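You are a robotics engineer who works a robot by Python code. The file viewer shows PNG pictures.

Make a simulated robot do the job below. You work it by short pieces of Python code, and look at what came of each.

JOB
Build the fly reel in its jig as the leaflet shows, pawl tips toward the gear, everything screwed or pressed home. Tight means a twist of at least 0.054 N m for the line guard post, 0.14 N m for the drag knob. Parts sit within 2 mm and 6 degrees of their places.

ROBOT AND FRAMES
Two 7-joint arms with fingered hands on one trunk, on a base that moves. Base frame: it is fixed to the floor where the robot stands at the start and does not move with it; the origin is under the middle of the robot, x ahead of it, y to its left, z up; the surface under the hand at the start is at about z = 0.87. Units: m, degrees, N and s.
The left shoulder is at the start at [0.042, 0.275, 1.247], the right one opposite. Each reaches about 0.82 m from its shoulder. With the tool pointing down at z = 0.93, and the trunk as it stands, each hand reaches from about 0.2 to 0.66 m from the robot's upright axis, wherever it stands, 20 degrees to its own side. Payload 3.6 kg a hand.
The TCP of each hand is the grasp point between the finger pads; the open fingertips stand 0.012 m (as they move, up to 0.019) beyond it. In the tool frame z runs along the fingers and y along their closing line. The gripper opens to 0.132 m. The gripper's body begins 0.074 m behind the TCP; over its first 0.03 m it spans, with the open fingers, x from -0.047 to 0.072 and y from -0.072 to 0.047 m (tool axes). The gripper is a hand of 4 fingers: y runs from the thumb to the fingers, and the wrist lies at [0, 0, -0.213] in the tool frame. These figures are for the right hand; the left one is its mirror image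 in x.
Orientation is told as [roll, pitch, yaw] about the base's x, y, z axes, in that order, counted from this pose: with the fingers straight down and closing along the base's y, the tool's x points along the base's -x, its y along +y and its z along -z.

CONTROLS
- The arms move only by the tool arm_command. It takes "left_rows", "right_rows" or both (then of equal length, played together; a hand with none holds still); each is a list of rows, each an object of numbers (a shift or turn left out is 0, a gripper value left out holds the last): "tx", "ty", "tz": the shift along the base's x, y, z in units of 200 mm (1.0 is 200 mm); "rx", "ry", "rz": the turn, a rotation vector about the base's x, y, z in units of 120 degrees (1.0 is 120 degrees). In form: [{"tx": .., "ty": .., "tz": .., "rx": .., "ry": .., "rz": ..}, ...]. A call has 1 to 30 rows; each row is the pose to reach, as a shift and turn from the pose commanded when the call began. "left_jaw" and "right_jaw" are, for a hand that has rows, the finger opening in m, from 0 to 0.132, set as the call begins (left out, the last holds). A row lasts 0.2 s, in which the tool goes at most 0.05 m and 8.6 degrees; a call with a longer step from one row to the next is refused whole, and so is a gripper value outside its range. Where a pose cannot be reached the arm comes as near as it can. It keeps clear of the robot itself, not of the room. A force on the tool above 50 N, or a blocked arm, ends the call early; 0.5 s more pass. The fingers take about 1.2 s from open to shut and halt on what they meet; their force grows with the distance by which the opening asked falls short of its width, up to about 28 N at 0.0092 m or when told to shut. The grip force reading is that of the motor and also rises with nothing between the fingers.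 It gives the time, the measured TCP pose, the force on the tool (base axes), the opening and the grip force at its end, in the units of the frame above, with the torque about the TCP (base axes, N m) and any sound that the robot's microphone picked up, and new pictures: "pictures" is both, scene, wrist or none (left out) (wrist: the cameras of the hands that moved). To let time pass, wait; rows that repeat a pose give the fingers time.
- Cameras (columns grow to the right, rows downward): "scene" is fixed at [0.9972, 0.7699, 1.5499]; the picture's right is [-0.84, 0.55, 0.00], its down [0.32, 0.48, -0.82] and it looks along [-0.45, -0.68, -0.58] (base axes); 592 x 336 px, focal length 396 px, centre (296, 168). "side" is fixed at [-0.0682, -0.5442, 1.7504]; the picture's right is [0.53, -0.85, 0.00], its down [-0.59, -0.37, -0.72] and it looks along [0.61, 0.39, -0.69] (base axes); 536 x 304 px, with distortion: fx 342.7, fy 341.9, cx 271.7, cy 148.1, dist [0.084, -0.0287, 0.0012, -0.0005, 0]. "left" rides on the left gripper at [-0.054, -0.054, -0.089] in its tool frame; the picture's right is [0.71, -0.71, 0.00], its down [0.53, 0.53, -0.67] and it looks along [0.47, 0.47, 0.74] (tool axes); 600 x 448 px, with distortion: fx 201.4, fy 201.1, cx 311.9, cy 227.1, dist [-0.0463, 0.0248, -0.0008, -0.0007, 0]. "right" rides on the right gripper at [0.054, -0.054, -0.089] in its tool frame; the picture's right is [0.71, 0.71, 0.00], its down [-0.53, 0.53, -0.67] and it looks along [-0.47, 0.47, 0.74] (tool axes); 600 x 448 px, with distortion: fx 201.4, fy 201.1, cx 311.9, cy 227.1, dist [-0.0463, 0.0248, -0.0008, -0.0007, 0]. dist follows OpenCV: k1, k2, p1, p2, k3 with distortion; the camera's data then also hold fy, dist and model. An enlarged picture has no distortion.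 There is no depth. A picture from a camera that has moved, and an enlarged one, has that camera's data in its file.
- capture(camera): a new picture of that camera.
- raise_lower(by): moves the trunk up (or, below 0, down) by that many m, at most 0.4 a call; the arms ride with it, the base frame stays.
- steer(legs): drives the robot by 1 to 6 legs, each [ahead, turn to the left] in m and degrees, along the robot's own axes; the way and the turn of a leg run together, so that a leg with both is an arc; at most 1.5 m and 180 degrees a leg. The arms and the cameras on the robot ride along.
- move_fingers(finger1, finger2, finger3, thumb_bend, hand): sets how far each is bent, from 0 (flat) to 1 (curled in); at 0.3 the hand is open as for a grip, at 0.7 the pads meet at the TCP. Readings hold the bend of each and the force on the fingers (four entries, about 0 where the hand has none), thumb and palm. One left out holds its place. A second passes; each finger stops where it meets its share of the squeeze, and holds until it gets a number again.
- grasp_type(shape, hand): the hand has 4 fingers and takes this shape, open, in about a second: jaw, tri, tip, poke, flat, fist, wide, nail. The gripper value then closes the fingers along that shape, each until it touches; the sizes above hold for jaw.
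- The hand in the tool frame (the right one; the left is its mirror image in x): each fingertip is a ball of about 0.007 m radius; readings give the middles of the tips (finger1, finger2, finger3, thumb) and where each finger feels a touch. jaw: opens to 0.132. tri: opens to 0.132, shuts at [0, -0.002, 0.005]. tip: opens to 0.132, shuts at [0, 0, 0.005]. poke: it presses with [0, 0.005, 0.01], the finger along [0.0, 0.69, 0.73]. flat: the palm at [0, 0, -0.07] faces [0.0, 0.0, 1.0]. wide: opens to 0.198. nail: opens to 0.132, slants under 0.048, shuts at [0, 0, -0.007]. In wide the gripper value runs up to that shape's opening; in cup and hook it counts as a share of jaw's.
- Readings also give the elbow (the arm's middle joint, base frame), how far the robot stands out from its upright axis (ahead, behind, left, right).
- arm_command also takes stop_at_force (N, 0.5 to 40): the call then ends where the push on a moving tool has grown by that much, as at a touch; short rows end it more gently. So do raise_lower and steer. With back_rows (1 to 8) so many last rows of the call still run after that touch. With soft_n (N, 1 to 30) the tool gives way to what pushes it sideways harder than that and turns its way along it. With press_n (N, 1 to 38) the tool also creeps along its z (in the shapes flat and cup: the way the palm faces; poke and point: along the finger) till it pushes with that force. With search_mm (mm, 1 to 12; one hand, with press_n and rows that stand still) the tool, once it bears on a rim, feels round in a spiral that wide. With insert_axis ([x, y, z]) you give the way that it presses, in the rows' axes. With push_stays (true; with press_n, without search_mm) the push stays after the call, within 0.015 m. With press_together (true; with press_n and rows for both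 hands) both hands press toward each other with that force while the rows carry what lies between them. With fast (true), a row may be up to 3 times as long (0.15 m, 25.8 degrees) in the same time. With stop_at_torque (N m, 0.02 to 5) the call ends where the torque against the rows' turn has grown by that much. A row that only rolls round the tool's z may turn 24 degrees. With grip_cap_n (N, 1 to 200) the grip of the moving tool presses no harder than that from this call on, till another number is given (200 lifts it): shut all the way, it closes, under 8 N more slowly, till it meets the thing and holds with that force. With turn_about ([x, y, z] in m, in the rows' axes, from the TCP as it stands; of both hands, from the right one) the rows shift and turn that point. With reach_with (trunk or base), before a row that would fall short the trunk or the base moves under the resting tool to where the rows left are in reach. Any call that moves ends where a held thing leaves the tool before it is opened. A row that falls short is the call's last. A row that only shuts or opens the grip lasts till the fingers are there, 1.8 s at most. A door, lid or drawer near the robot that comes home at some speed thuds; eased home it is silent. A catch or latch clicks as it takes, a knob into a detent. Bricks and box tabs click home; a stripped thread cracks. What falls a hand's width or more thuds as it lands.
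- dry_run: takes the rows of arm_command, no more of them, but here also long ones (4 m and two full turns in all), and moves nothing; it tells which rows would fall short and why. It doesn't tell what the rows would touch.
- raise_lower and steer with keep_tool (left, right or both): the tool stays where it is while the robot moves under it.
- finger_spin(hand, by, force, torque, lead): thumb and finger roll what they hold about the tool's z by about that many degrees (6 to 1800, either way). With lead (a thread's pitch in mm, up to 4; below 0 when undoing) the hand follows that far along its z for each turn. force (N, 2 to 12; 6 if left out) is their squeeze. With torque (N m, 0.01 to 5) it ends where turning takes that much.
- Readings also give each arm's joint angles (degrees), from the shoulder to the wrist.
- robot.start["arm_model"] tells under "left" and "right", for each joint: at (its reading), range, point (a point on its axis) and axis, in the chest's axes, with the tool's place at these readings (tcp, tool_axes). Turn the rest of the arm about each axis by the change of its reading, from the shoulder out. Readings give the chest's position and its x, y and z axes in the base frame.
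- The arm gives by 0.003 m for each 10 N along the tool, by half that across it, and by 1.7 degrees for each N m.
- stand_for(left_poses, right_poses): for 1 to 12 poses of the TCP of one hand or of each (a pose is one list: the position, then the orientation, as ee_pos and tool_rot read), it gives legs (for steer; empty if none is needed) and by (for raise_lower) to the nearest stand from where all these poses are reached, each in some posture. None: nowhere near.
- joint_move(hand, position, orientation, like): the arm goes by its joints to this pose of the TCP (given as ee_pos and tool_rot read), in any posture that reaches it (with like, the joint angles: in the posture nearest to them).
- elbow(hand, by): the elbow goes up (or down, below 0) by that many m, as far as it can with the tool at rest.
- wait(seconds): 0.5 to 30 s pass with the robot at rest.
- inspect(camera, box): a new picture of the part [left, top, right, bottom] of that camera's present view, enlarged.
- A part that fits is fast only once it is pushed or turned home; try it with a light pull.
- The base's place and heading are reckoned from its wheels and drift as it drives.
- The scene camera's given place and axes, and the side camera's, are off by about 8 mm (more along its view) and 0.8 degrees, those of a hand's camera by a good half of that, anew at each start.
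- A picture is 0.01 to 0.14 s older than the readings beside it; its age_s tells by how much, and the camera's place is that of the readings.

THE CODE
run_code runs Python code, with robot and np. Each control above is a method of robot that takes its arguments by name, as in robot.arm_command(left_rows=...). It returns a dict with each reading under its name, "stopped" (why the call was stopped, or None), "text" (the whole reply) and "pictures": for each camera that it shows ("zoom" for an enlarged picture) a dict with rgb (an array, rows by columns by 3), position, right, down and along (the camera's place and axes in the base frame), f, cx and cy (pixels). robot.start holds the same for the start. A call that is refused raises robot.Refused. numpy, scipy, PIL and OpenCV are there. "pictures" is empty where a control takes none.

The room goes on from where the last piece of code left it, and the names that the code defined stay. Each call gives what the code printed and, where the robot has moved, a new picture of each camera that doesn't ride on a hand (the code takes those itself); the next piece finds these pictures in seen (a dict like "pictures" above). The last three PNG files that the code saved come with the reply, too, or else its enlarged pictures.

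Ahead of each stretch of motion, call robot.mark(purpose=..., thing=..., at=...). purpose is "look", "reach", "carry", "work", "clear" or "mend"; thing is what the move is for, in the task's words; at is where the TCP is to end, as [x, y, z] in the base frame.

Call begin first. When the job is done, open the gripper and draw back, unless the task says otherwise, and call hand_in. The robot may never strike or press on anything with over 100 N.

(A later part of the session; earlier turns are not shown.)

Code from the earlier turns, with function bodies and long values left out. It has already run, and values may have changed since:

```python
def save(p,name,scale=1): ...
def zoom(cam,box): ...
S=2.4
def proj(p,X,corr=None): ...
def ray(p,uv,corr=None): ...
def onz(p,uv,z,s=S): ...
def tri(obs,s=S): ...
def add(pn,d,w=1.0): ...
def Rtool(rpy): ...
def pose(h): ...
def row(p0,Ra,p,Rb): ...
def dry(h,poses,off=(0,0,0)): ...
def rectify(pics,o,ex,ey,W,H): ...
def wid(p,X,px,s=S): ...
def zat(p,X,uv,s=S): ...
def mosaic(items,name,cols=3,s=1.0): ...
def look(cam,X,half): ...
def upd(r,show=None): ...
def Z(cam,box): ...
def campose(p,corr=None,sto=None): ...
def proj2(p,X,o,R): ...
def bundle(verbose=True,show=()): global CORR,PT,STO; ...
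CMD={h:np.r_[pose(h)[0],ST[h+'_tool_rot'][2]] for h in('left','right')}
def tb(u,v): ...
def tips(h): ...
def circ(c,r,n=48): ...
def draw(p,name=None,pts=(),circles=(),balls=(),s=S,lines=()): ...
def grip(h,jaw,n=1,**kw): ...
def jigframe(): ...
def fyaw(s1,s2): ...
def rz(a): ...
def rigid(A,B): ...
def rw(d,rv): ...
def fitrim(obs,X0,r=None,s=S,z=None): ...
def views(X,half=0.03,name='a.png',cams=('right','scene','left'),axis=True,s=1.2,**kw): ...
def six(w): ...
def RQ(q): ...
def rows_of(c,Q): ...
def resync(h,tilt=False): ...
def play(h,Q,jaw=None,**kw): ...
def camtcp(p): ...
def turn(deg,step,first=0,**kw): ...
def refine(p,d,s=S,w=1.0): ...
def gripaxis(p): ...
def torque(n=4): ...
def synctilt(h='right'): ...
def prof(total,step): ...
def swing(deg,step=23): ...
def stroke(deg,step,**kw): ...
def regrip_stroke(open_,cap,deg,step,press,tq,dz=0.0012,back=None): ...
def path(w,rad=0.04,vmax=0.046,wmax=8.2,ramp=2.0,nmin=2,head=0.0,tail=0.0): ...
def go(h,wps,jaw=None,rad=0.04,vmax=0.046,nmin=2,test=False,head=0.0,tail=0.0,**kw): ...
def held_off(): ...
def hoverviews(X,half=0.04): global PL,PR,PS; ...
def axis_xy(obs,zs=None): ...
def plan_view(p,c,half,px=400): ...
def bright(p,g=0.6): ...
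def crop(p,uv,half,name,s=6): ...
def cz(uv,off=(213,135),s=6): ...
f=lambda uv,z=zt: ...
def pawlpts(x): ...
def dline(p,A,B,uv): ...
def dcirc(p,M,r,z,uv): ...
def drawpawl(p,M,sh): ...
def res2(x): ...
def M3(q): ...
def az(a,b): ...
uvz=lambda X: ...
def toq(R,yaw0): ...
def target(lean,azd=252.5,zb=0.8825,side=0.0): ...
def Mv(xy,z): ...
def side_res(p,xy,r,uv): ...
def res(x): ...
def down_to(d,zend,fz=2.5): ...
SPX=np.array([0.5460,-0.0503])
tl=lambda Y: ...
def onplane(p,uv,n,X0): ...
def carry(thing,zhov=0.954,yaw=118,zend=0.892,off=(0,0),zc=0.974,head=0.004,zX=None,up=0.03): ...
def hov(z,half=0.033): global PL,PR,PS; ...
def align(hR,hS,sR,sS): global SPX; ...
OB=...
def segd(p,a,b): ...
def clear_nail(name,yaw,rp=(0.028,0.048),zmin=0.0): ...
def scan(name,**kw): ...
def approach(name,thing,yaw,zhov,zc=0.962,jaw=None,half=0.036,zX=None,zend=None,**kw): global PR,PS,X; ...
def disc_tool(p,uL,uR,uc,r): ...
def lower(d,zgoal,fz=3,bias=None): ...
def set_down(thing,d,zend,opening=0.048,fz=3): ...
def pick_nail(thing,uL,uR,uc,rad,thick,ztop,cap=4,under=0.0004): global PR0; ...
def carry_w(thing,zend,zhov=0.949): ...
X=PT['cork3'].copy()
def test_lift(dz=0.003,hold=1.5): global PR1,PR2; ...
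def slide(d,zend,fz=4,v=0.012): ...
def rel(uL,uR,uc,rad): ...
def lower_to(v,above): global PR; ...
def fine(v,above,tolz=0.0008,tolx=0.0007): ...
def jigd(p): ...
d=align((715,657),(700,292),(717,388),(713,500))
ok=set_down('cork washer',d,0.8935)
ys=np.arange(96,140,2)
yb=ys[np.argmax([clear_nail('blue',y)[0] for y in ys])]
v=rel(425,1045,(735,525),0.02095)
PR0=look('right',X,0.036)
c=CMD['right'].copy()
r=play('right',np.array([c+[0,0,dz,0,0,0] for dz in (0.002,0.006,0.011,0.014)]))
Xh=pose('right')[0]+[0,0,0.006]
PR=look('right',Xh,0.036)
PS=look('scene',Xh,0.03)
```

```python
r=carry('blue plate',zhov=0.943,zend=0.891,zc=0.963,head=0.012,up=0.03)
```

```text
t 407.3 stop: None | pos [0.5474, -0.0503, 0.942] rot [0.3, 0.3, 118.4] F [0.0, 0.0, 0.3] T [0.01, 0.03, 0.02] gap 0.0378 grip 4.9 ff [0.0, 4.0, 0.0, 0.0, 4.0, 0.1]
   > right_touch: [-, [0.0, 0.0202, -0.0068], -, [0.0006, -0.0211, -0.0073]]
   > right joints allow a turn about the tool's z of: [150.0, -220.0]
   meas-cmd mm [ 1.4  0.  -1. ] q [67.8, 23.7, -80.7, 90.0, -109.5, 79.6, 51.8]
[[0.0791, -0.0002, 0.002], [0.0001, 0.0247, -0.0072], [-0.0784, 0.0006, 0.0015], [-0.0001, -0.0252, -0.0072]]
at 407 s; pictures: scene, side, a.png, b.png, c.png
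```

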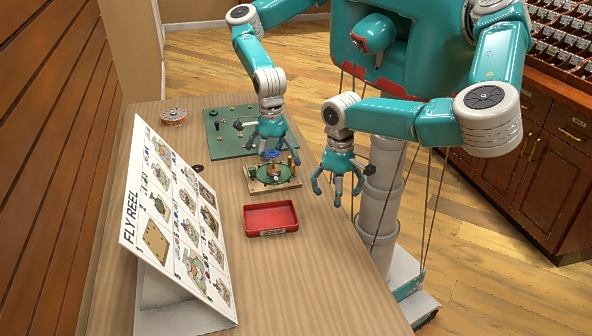

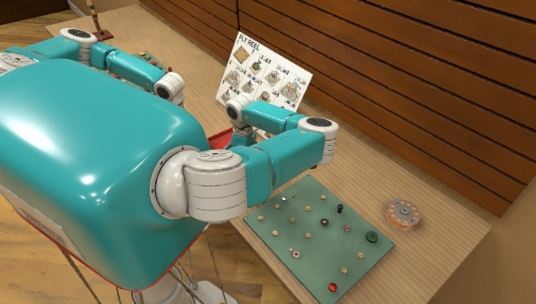

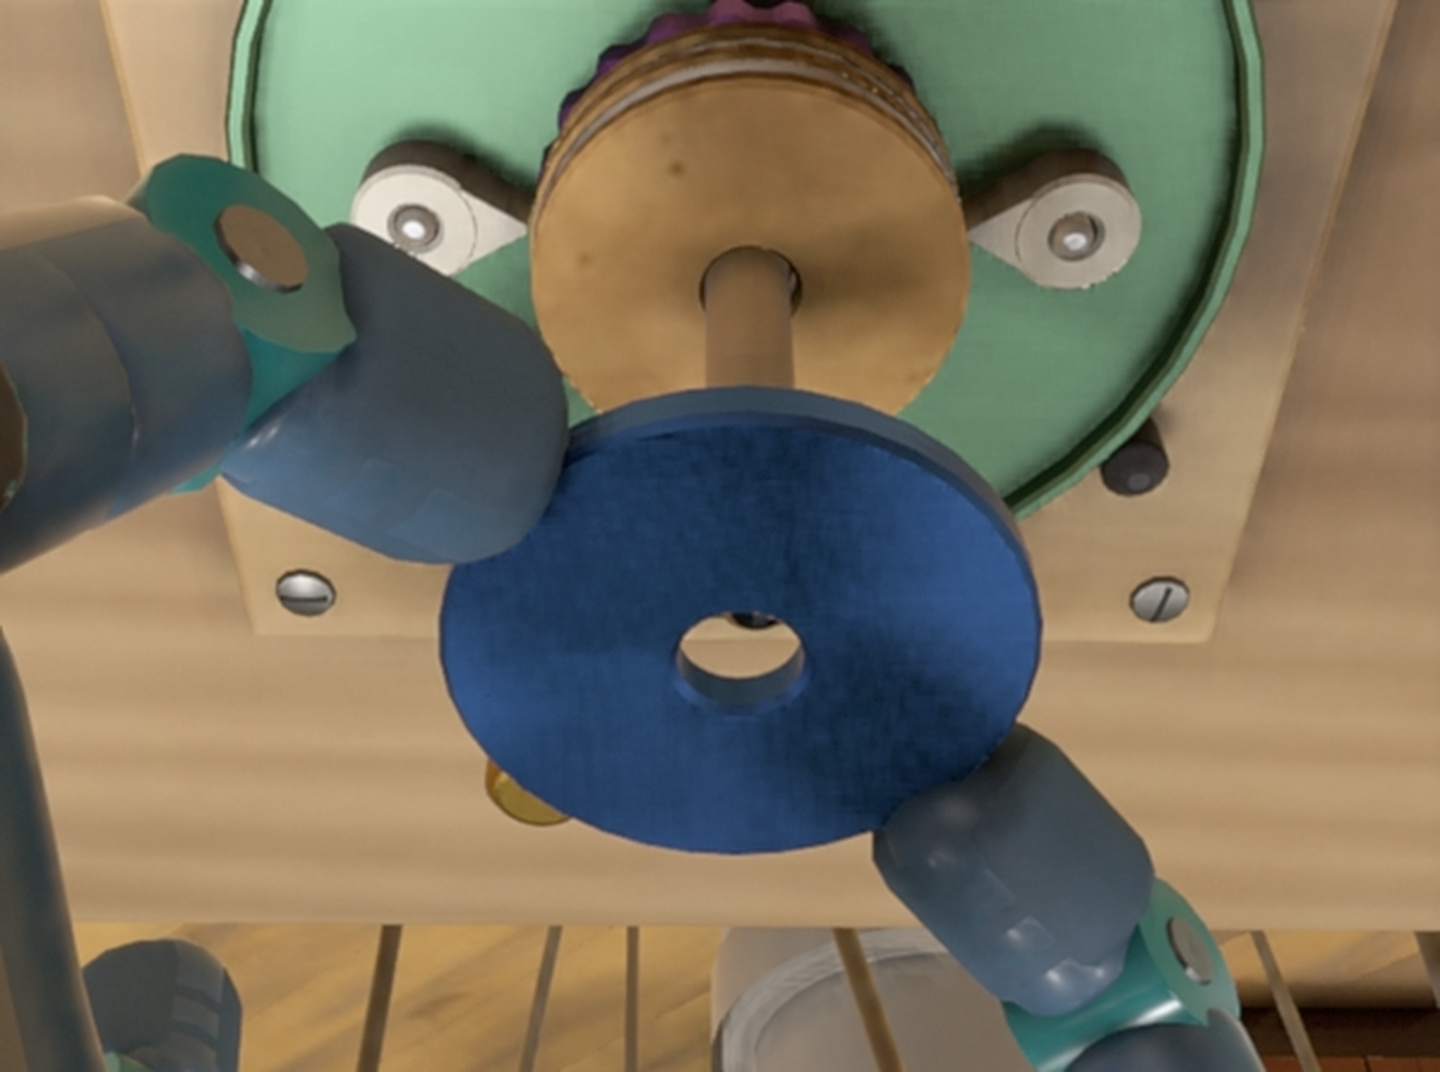

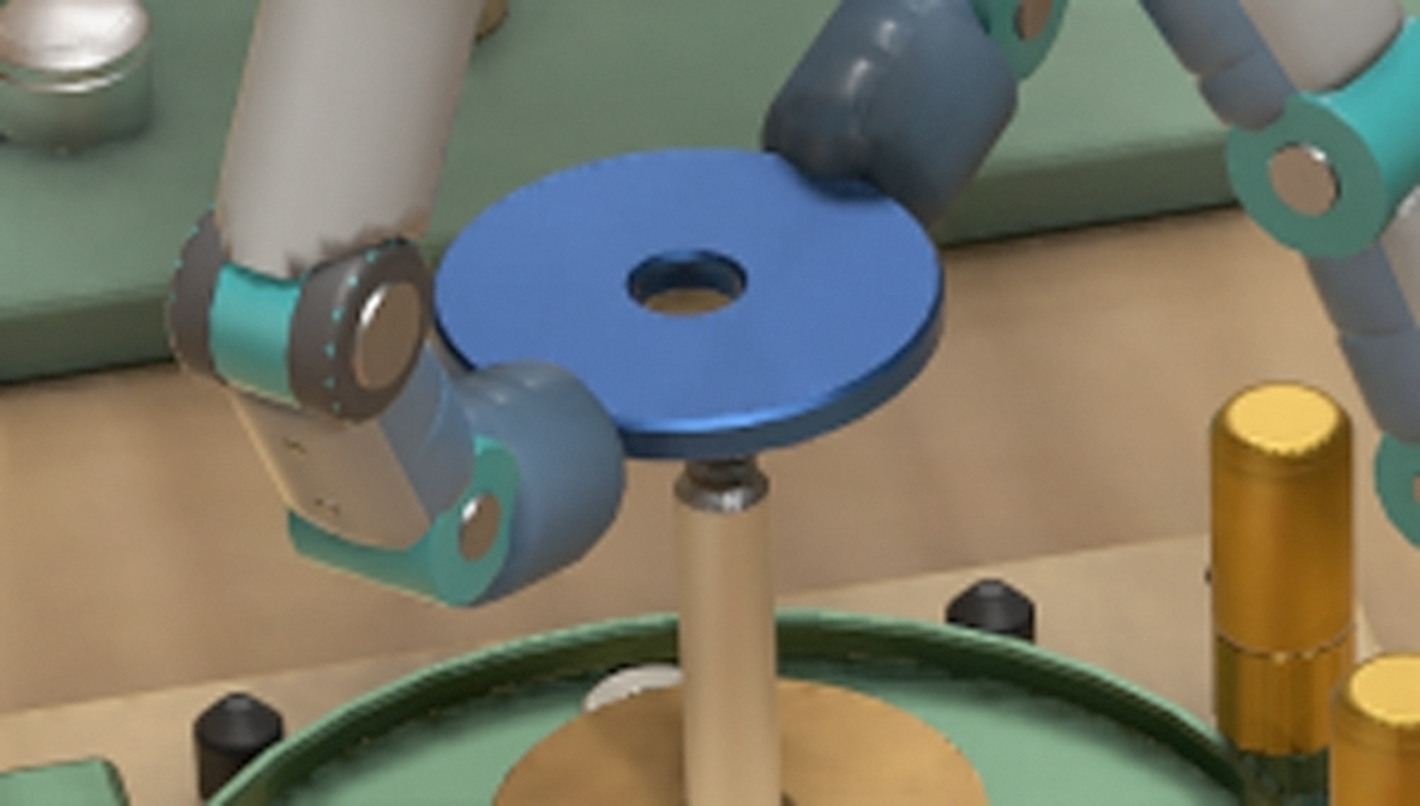

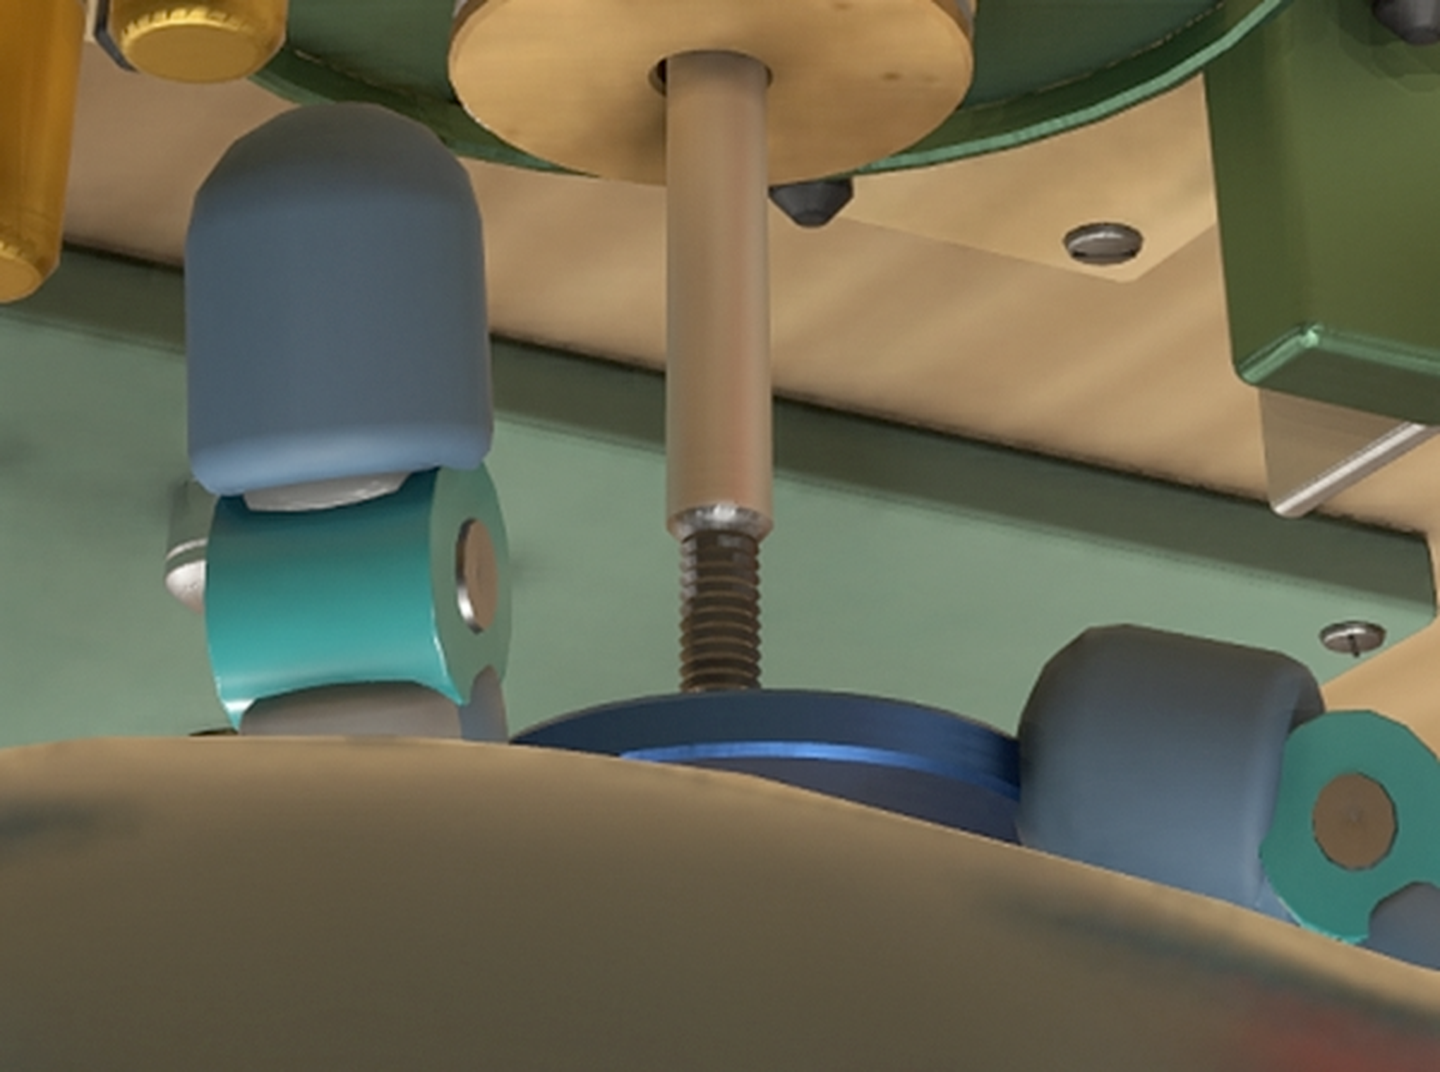

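```python
d=align((741,664),(688,283),(751,385),(722,500))
ok=set_down('blue plate',d,0.8915)
del OB['blue']; OB['pg10']=(0.4027,-0.4733,8,0.8815)
ys=np.arange(80,120,2); yb=ys[np.argmax([clear_nail('bear1',y,rp=(0.017,0.04))[0] for y in ys])]; print(yb,clear_nail('bear1',yb,rp=(0.017,0.04)))
if ok:
    X=PT['bear1'].copy(); c=CMD['right'].copy(); robot.mark(purpose='clear',thing='blue plate',at=[c[0],c[1],0.915])
    r=go('right',[[c[0],c[1],0.915,c[3]]],head=0.006)
    r=approach('bear1','bearing',float(yb),0.884,zend=0.870,jaw=0.030,half=0.032,grip_cap_n=200)
    save(bright(look('left',np.r_[SPX,0.888],0.035),0.8),'c.png',1.4)
```

```text
hole [ 0.5467 -0.052 ] z 0.9485 0.948 spindle [ 0.5439 -0.0527] d mm [-2.75 -0.67] tcp [ 0.5472 -0.0524  0.9417]
t 410.8 stop: stopped in row 13 (right hand): the force on the tool changed by as much as was asked; the commanded pose now lies on the row's line, as far along as the tool got | pos [0.544, -0.0514, 0.8929] rot [0.3, 0.3, 118.4] F [1.0, 0.6, 0.5] T [-0.03, 0.05, -0.04] gap 0.0378 grip 5.1 ff [0.0, 2.9, 0.0, 0.0, 2.8, 0.0]
   > right_touch: [-, [-0.0005, 0.0207, -0.0023], -, [-0.0001, -0.0201, -0.0019]]
   > right joints allow a turn about the tool's z of: [150.0, -220.0]
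   > stopped in row 13 (right hand): the force on the tool changed by as much as was asked; the commanded pose now lies on the row's line, as far along as the tool got
   meas-cmd mm [0. 0. 0.] q [63.9, 20.9, -83.7, 84.5, -113.2, 75.1, 50.0]
t 413.0 stop: None | pos [0.544, -0.0517, 0.8924] rot [0.3, 0.4, 118.4] F [-0.4, -0.4, -0.2] T [-0.03, -0.02, 0.02] gap 0.0482 grip 0.0 ff [0.0, 0.0, 0.0, 0.0, 0.1, 0.0]
   > left_mean force: [0.08, 0.04, -0.35]
   > right_mean force: [0.01, 0.12, 0.94]
   > right joints allow a turn about the tool's z of: [150.0, -220.0]
   tips mm [[93.0, -0.4, -6.9], [0.1, 30.3, -6.6], [-93.9, 0.1, -7.2], [-0.5, -30.4, -7.0]]
90 (np.float64(7.8361396717304395), 'sp1')
t 414.3 stop: None | pos [0.5445, -0.0513, 0.9123] rot [0.3, 0.4, 118.4] F [0.3, 0.5, -0.6] T [-0.03, 0.0, 0.02] gap 0.0483 grip 0.1 ff [0.0, 0.1, 0.1, 0.0, 0.1, 0.0]
   > right joints allow a turn about the tool's z of: [150.0, -220.0]
   meas-cmd mm [ 0.5  0.1 -2.7] q [65.4, 22.4, -82.5, 87.2, -111.8, 77.0, 50.9]
t 417.5 stop: None | pos [0.375, -0.3418, 0.8828] rot [0.2, 0.3, 90.0] F [-0.4, 0.2, -0.1] T [0.02, 0.0, -0.02] gap 0.0295 grip 0.0 ff [0.1, 0.1, 0.0, 0.1, 0.0, 0.1]
   > right joints allow a turn about the tool's z of: [160.0, -280.0]
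   meas-cmd mm [-0.1  0.4 -1.2] q [36.8, 76.1, -84.7, 130.2, -132.7, 61.5, 73.5]
[[0.0926, -0.0005, -0.0058], [0.0004, 0.0205, -0.0074], [-0.095, 0.0, -0.0083], [0.0, -0.0216, -0.0066]]
at 418 s; pictures: scene, side, a.png, b.png, c.png
```

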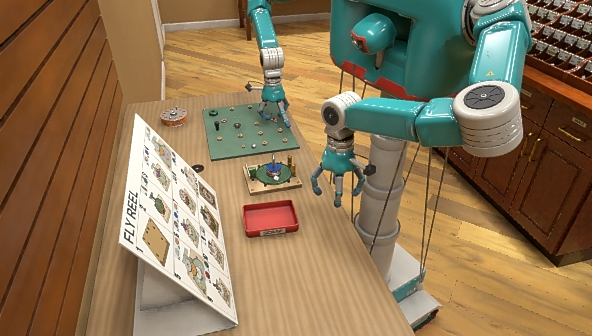

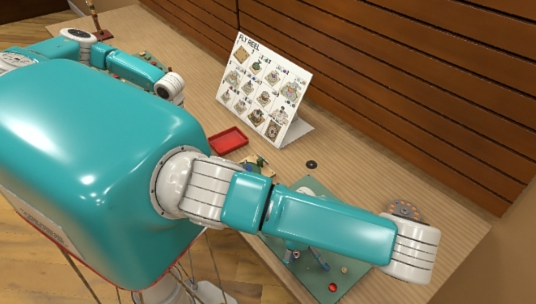

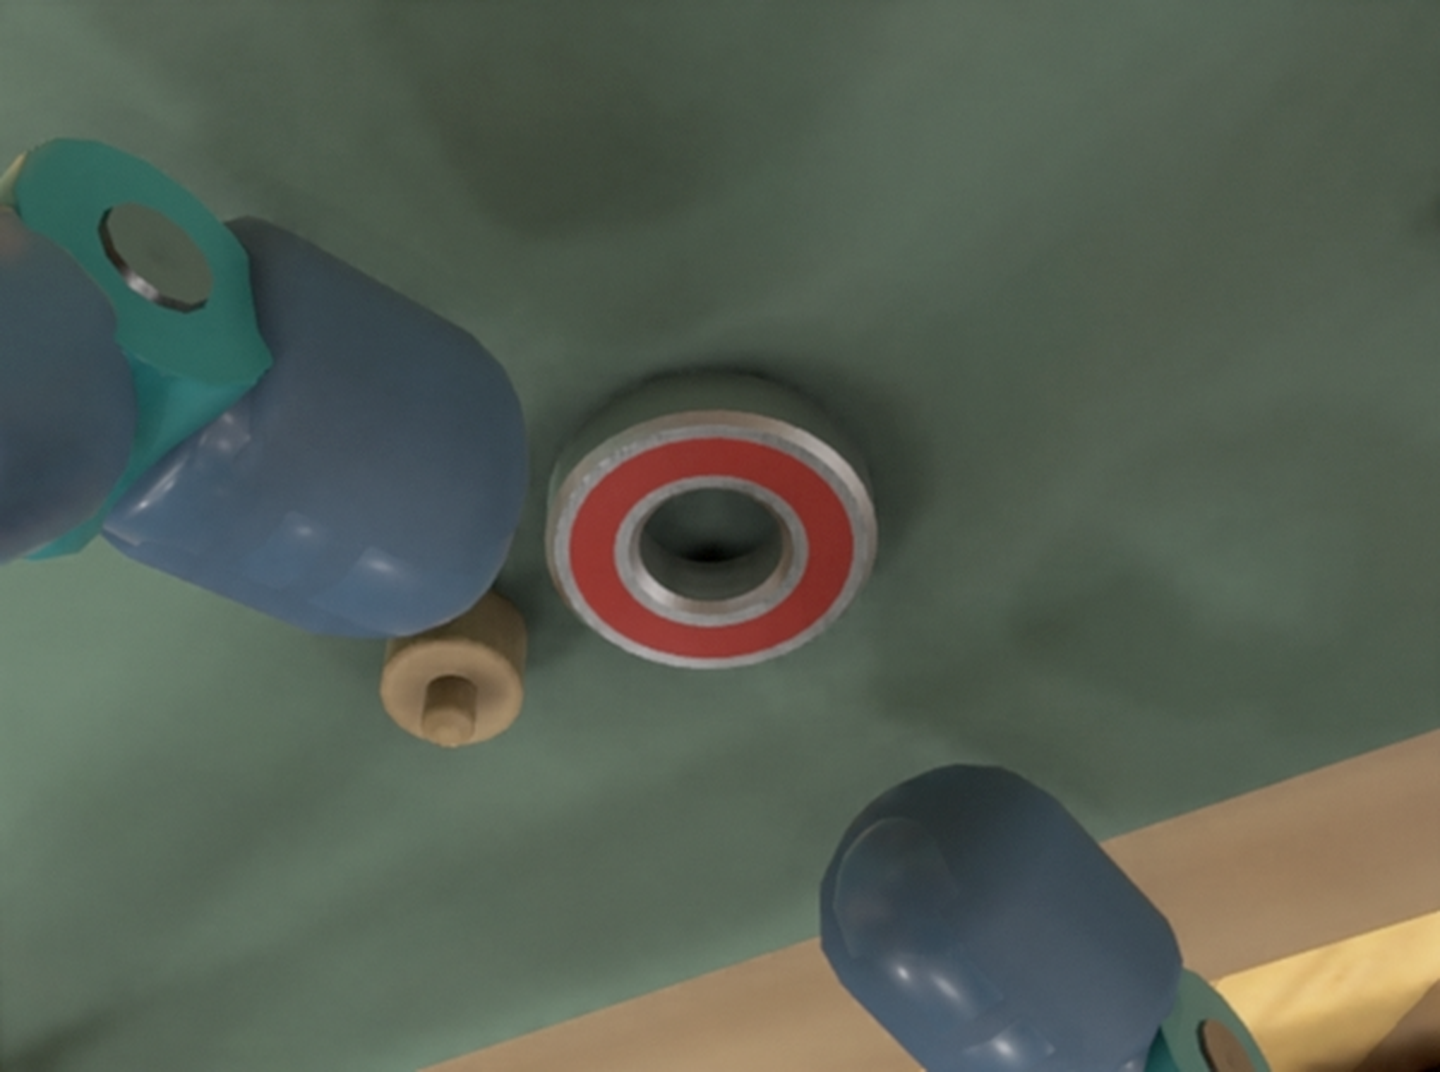

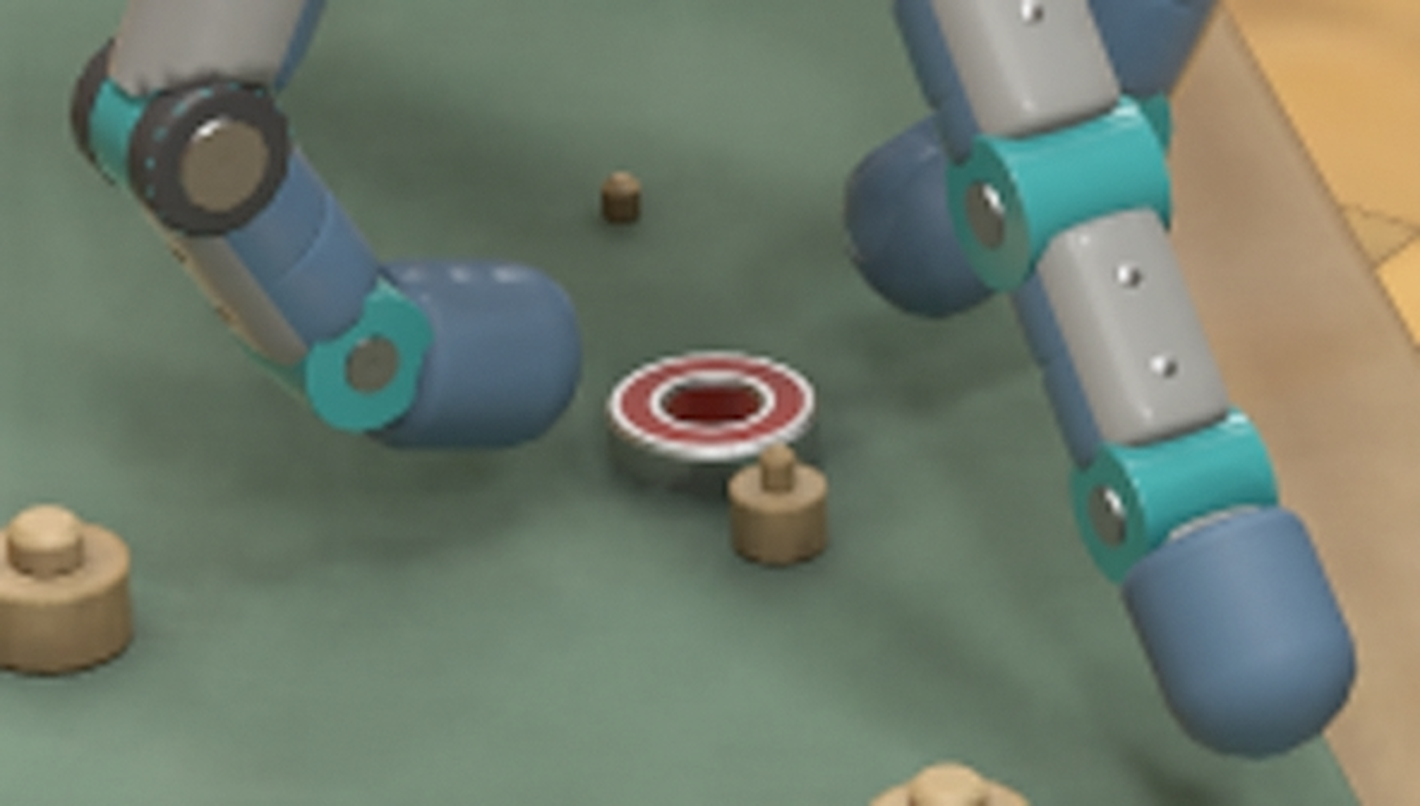

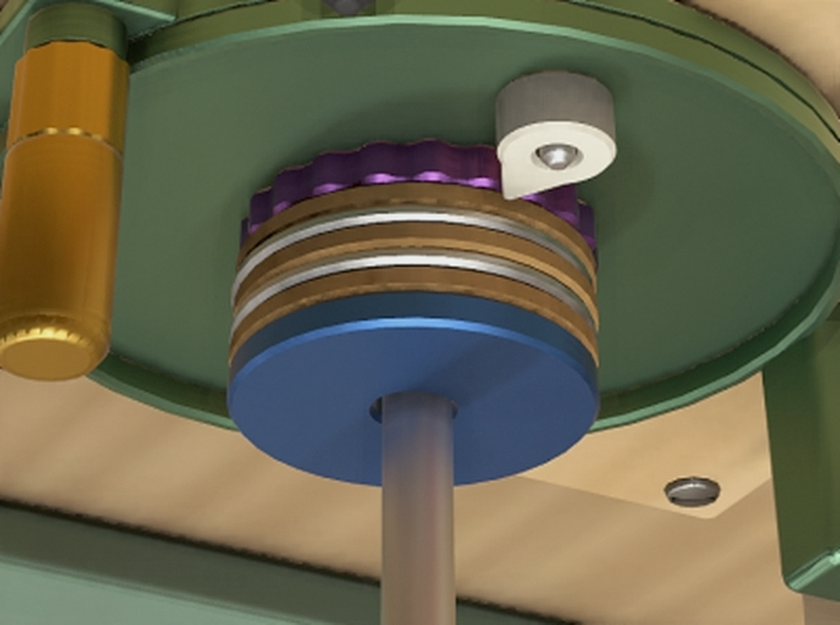

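```python
h=tri([(PR,(711,551)),(PS,(712,403))]); print(h,onz(PR,(711,551),0.875),np.linalg.norm(onz(PR,(546,540),0.8744)-onz(PR,(877,540),0.8744))/2)
RB=0.00995
v=rel(546,877,(711,551),RB)
v=(v+(onz(PR,(711,551),0.875)-gripaxis(PR)))/2
r=lower_to(v,0.0046)
```

```text
[ 0.375  -0.3415  0.8752] [ 0.3747 -0.3413  0.875 ] 0.010045608999174655
top centre in tool mm [ 1.35 -0.08  7.09] base [ 0.06 -1.39 -7.08] disc [ 0.3753 -0.3418  0.876 ]
t 419.1 stop: None | pos [0.3748, -0.3418, 0.8706] rot [0.2, 0.2, 90.1] F [0.7, 0.0, 0.0] T [-0.02, 0.0, 0.01] gap 0.0295 grip 0.0 ff [0.0, 0.0, 0.1, 0.0, 0.0, 0.1]
   > right joints allow a turn about the tool's z of: [160.0, -290.0]
   meas-cmd mm [-0.   1.6 -1.2] q [35.7, 74.9, -85.0, 128.3, -133.8, 60.5, 73.2]
at 419 s; pictures: scene, side, a.png
```

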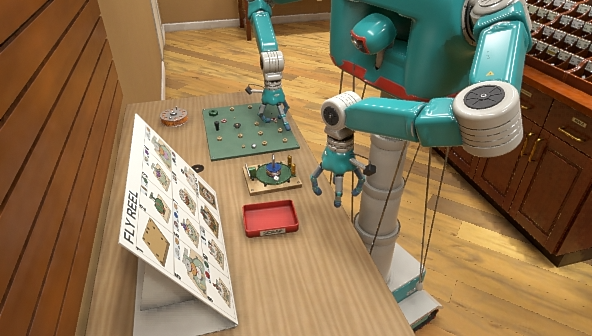

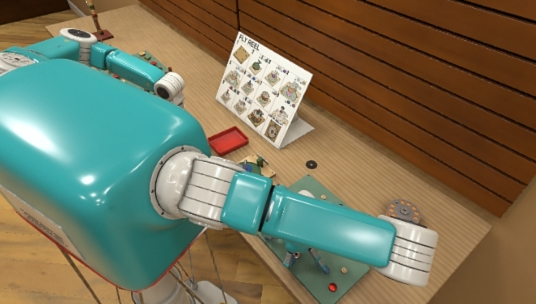

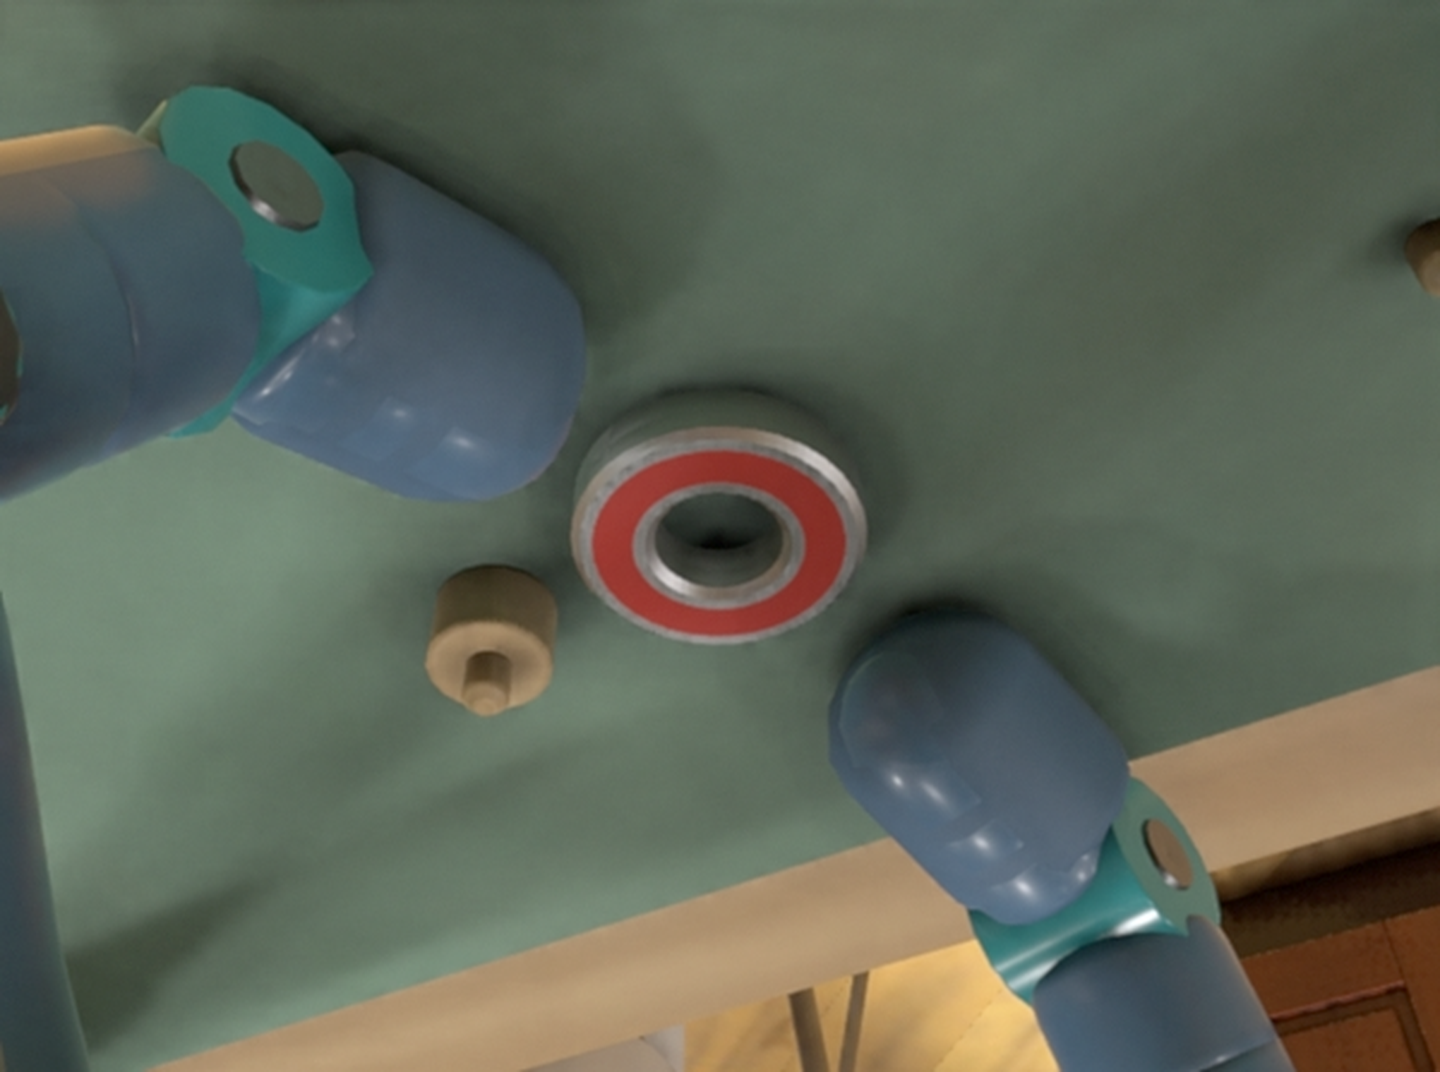

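```python
RB=0.0100
v=rel(571,869,(719,545),RB); v2=onz(PR,(719,545),gripaxis(PR)[2]+0.0043)-gripaxis(PR); print(v2@pose('right')[1]*1000)
def mat_pick(v,cap=5):
    t=v@pose('right')[1]
    if abs(t[0])>0.0005:
        c=CMD['right'].copy(); c[:2]+=v[:2]; play('right',np.array([c,c]))
    r=upd(robot.arm_command(right_rows=[{'tx':0.0}]*4,press_n=3),'right'); resync('right')
    if r['right_finger forces'][1]+r['right_finger forces'][4]<1.5:
        r=upd(robot.arm_command(right_rows=[{'tx':0.0}]*3,press_n=3),'right'); resync('right')
    return grip('right',0.0,grip_cap_n=cap,press_n=3)
def peek_lift(thing,zend,half=0.03):
    global PR,PS
    PR0=look('right',X,half)
    robot.mark(purpose='carry',thing=thing,at=[SPX[0],SPX[1],zend])
    c=CMD['right'].copy()
    r=play('right',np.array([c+[0,0,dz,0,0,0] for dz in (0.003,0.009,0.016,0.021)])); print(r['right_fingertips'])
    Xh=pose('right')[0]+[0,0,0.004]
    PR=look('right',Xh,half); PS=look('scene',Xh,0.02)
    mosaic([draw(bright(p,0.8),s=1.4) for p in (PR0,PR,PS)],'b.png',2); return r
r=mat_pick((v+v2)/2)
r=peek_lift('bearing',0.899)
```

```text
top centre in tool mm [ 0.34 -1.01 -5.03] base [ 1.03 -0.32  5.03] disc [ 0.3756 -0.3428  0.8766]
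[-0.138  -0.5271 -4.3024]
t 420.4 stop: None | pos [0.3762, -0.3427, 0.8694] rot [0.2, 0.5, 90.0] F [-0.5, -1.6, 4.7] T [-0.01, -0.09, 0.0] gap 0.0306 grip 0.0 ff [0.4, 1.2, 0.1, 0.0, 2.8, 0.0]
   > left_mean force: [-0.07, -0.08, -0.01]
   > right_mean force: [-0.08, -0.17, 2.78]
   > right_touch: [[0.0936, -0.0002, -0.0007], [-0.001, 0.0188, -0.0017], -, [-0.0005, -0.0206, -0.0015]]
   > right joints allow a turn about the tool's z of: [160.0, -290.0]
t 421.1 stop: None | pos [0.3738, -0.3425, 0.8691] rot [0.2, 0.3, 90.0] F [0.1, -0.7, 2.9] T [-0.01, -0.01, 0.03] gap 0.0206 grip 1.1 ff [0.3, 1.5, 0.0, 0.1, 1.7, 0.0]
   > right_touch: [-, [-0.0003, 0.0139, -0.0029], -, [0.0001, -0.0146, -0.0029]]
   > right joints allow a turn about the tool's z of: [160.0, -290.0]
   tips mm [[93.6, 0.4, -7.2], [0.3, 16.1, -6.7], [-94.0, -0.8, -7.9], [0.6, -15.9, -6.7]]
t 422.4 stop: None | pos [0.3755, -0.342, 0.8896] rot [0.3, 0.3, 90.0] F [-0.1, 0.5, 0.1] T [-0.02, 0.0, -0.01] gap 0.0162 grip 3.2 ff [0.0, 2.1, 0.0, 0.0, 2.1, 0.0]
   > right_touch: [-, [-0.0008, 0.0082, -0.0015], -, [-0.0005, -0.0098, -0.0019]]
   > right joints allow a turn about the tool's z of: [160.0, -280.0]
   meas-cmd mm [ 1.7  0.5 -0.5] q [36.8, 77.2, -83.8, 131.4, -131.8, 62.0, 73.1]
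[[0.091, 0.0002, -0.0055], [-0.0004, 0.0134, -0.0079], [-0.086, 0.0003, -0.0024], [0.0001, -0.0145, -0.0075]]
at 422 s; pictures: scene, side, b.png
```

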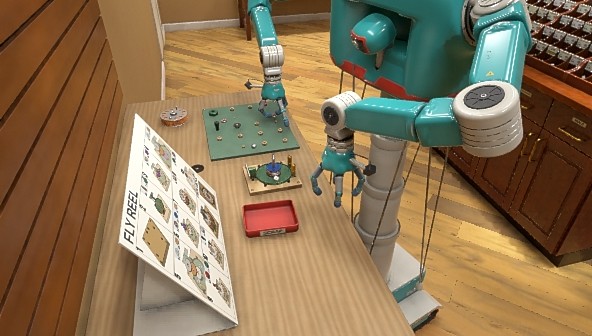

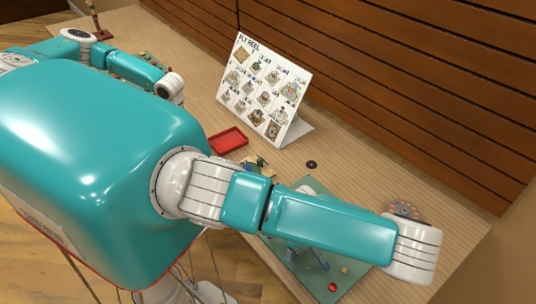

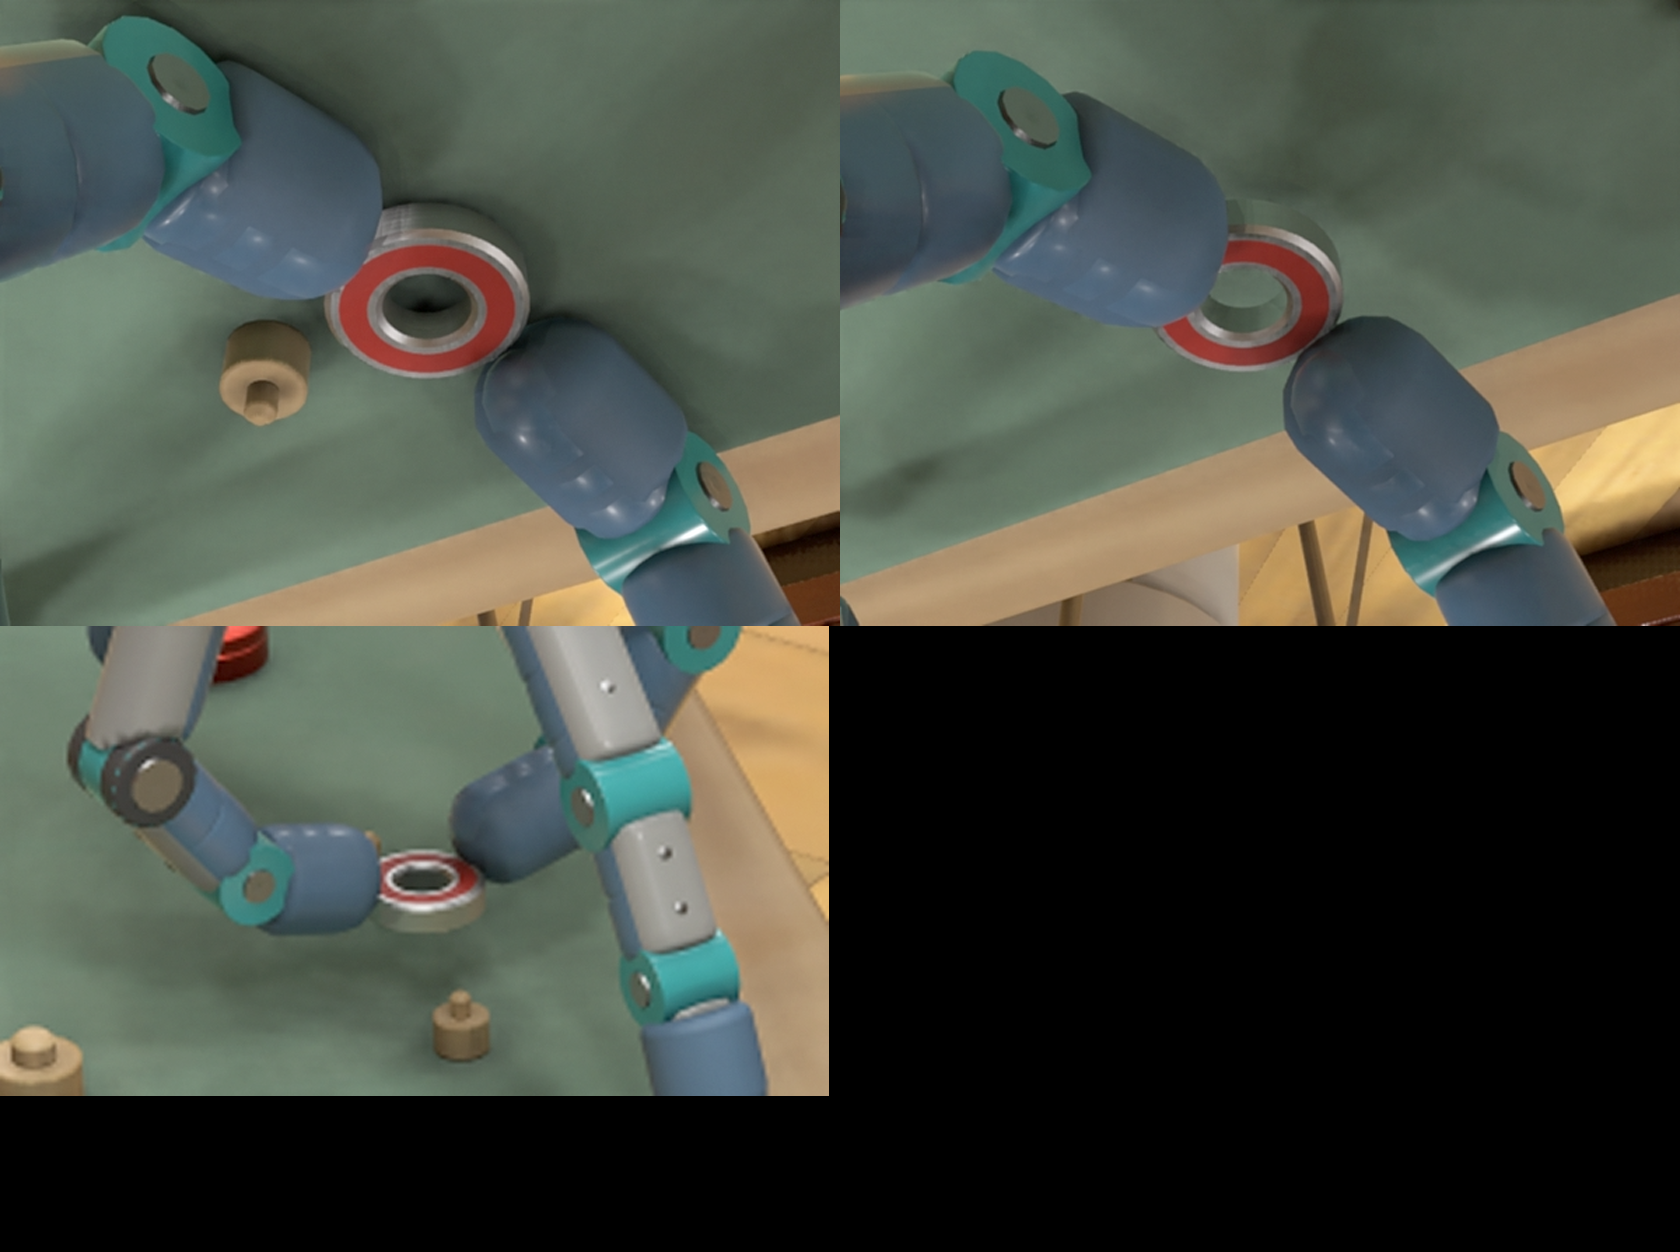

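```python
h=tri([(PR,(1245-840,302)),(PS,(421,878-626))],1.4); tc=gripaxis(PR); print(h,tc,(h-tc)@pose('right')[1]*1000)
save(bright(look('right',h,0.018),0.7),'a.png',S)
```

```text
[ 0.3757 -0.3403  0.8913] [ 0.3747 -0.3423  0.8889] [-1.9485 -0.9683 -2.3893]
at 422 s; pictures: a.png
```

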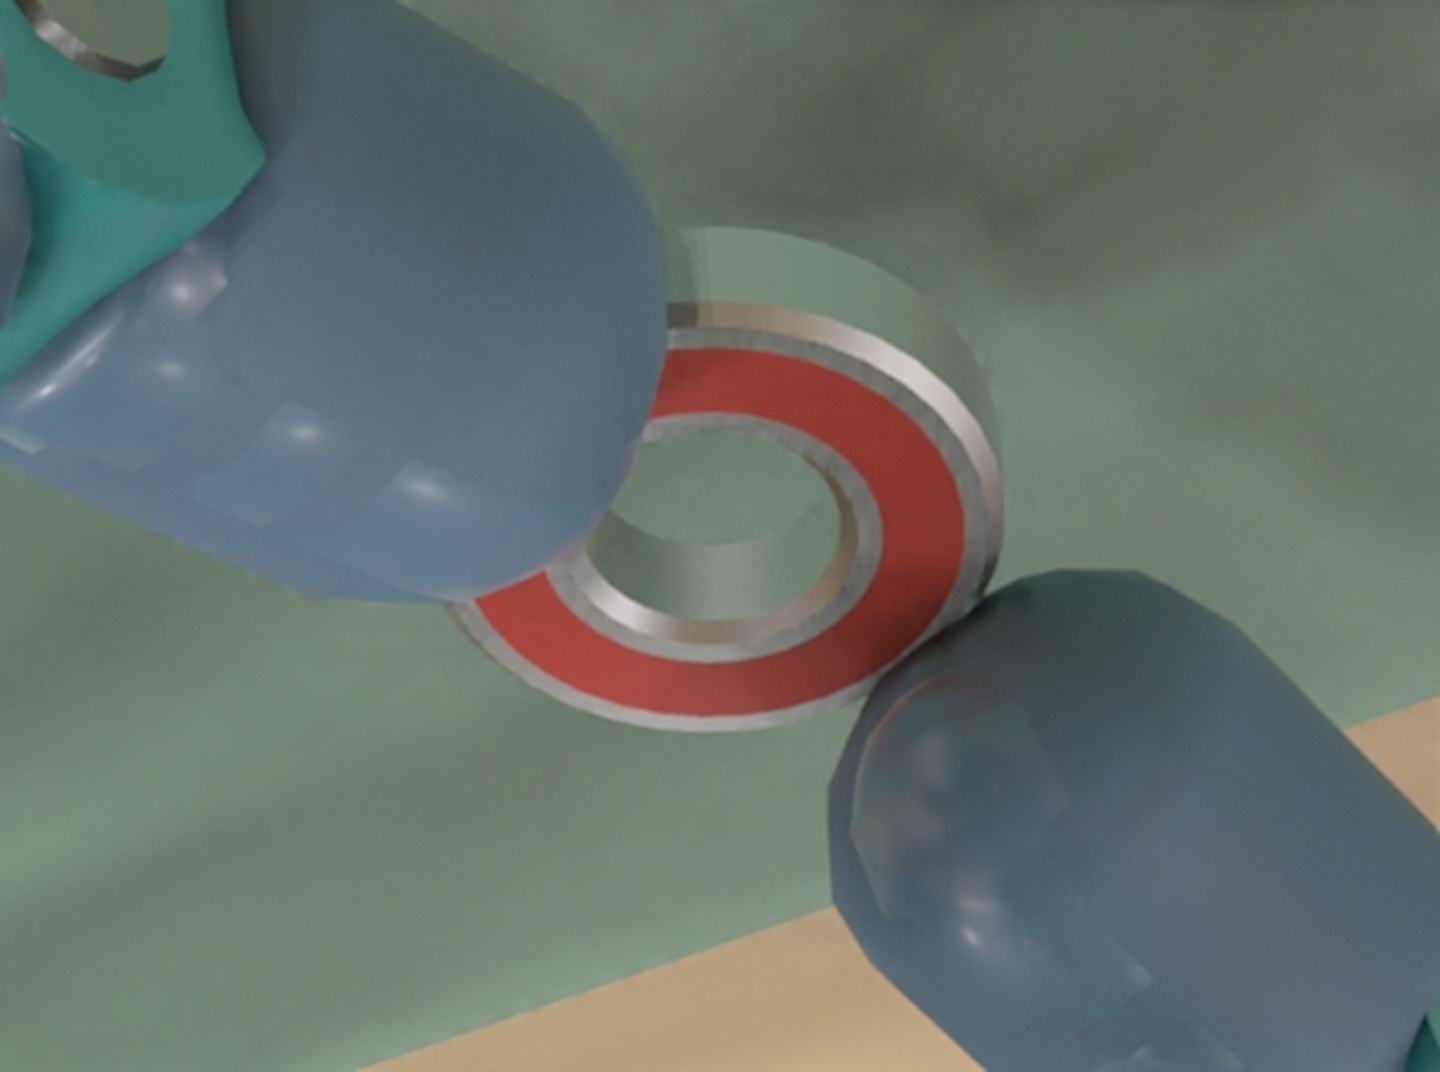

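```python
v=rel(420,1004,(712,537),RB) if False else None
robot.mark(purpose='mend',thing='bearing',at=[X[0],X[1],0.869])
c=CMD['right'].copy()
r=play('right',np.array([np.r_[c[:2],z,c[3:]] for z in (0.886,0.881,0.877,0.8745,0.873)]),stop_at_force=2)
r=grip('right',0.027,grip_cap_n=200)
PR=look('right',X,0.032); save(bright(PR,0.8),'a.png',S)
```

```text
t 424.0 stop: stopped in row 5 (right hand): the force on the tool changed by as much as was asked; the commanded pose now lies on the row's line, as far along as the tool got | pos [0.3748, -0.3429, 0.8754] rot [0.2, -0.2, 89.9] F [0.4, 1.1, 1.6] T [0.15, 0.0, -0.02] gap 0.0143 grip 4.5 ff [0.0, 4.1, 1.8, 0.0, 4.2, 0.0]
   > right_touch: [-, [-0.001, 0.0091, -0.0012], [-0.0822, 0.0001, 0.0056], [-0.0016, -0.0099, -0.0005]]
   > right joints allow a turn about the tool's z of: [160.0, -280.0]
   > stopped in row 5 (right hand): the force on the tool changed by as much as was asked; the commanded pose now lies on the row's line, as far along as the tool got
   meas-cmd mm [0. 0. 0.] q [35.4, 75.8, -84.1, 129.1, -133.1, 60.6, 72.7]
t 425.3 stop: None | pos [0.3754, -0.343, 0.8756] rot [0.3, 0.3, 90.0] F [-0.3, -0.6, 0.2] T [0.0, -0.01, 0.0] gap 0.0265 grip 0.1 ff [0.0, 0.0, 0.1, 0.0, 0.0, 0.0]
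   > left_mean force: [-0.04, 0.07, -0.19]
   > right_mean force: [-0.32, 0.05, 0.97]
   > right joints allow a turn about the tool's z of: [160.0, -280.0]
   tips mm [[95.6, 0.5, -8.7], [-0.5, 19.3, -7.2], [-95.8, -1.2, -9.0], [0.1, -20.1, -7.5]]
at 425 s; pictures: scene, side, a.png
```

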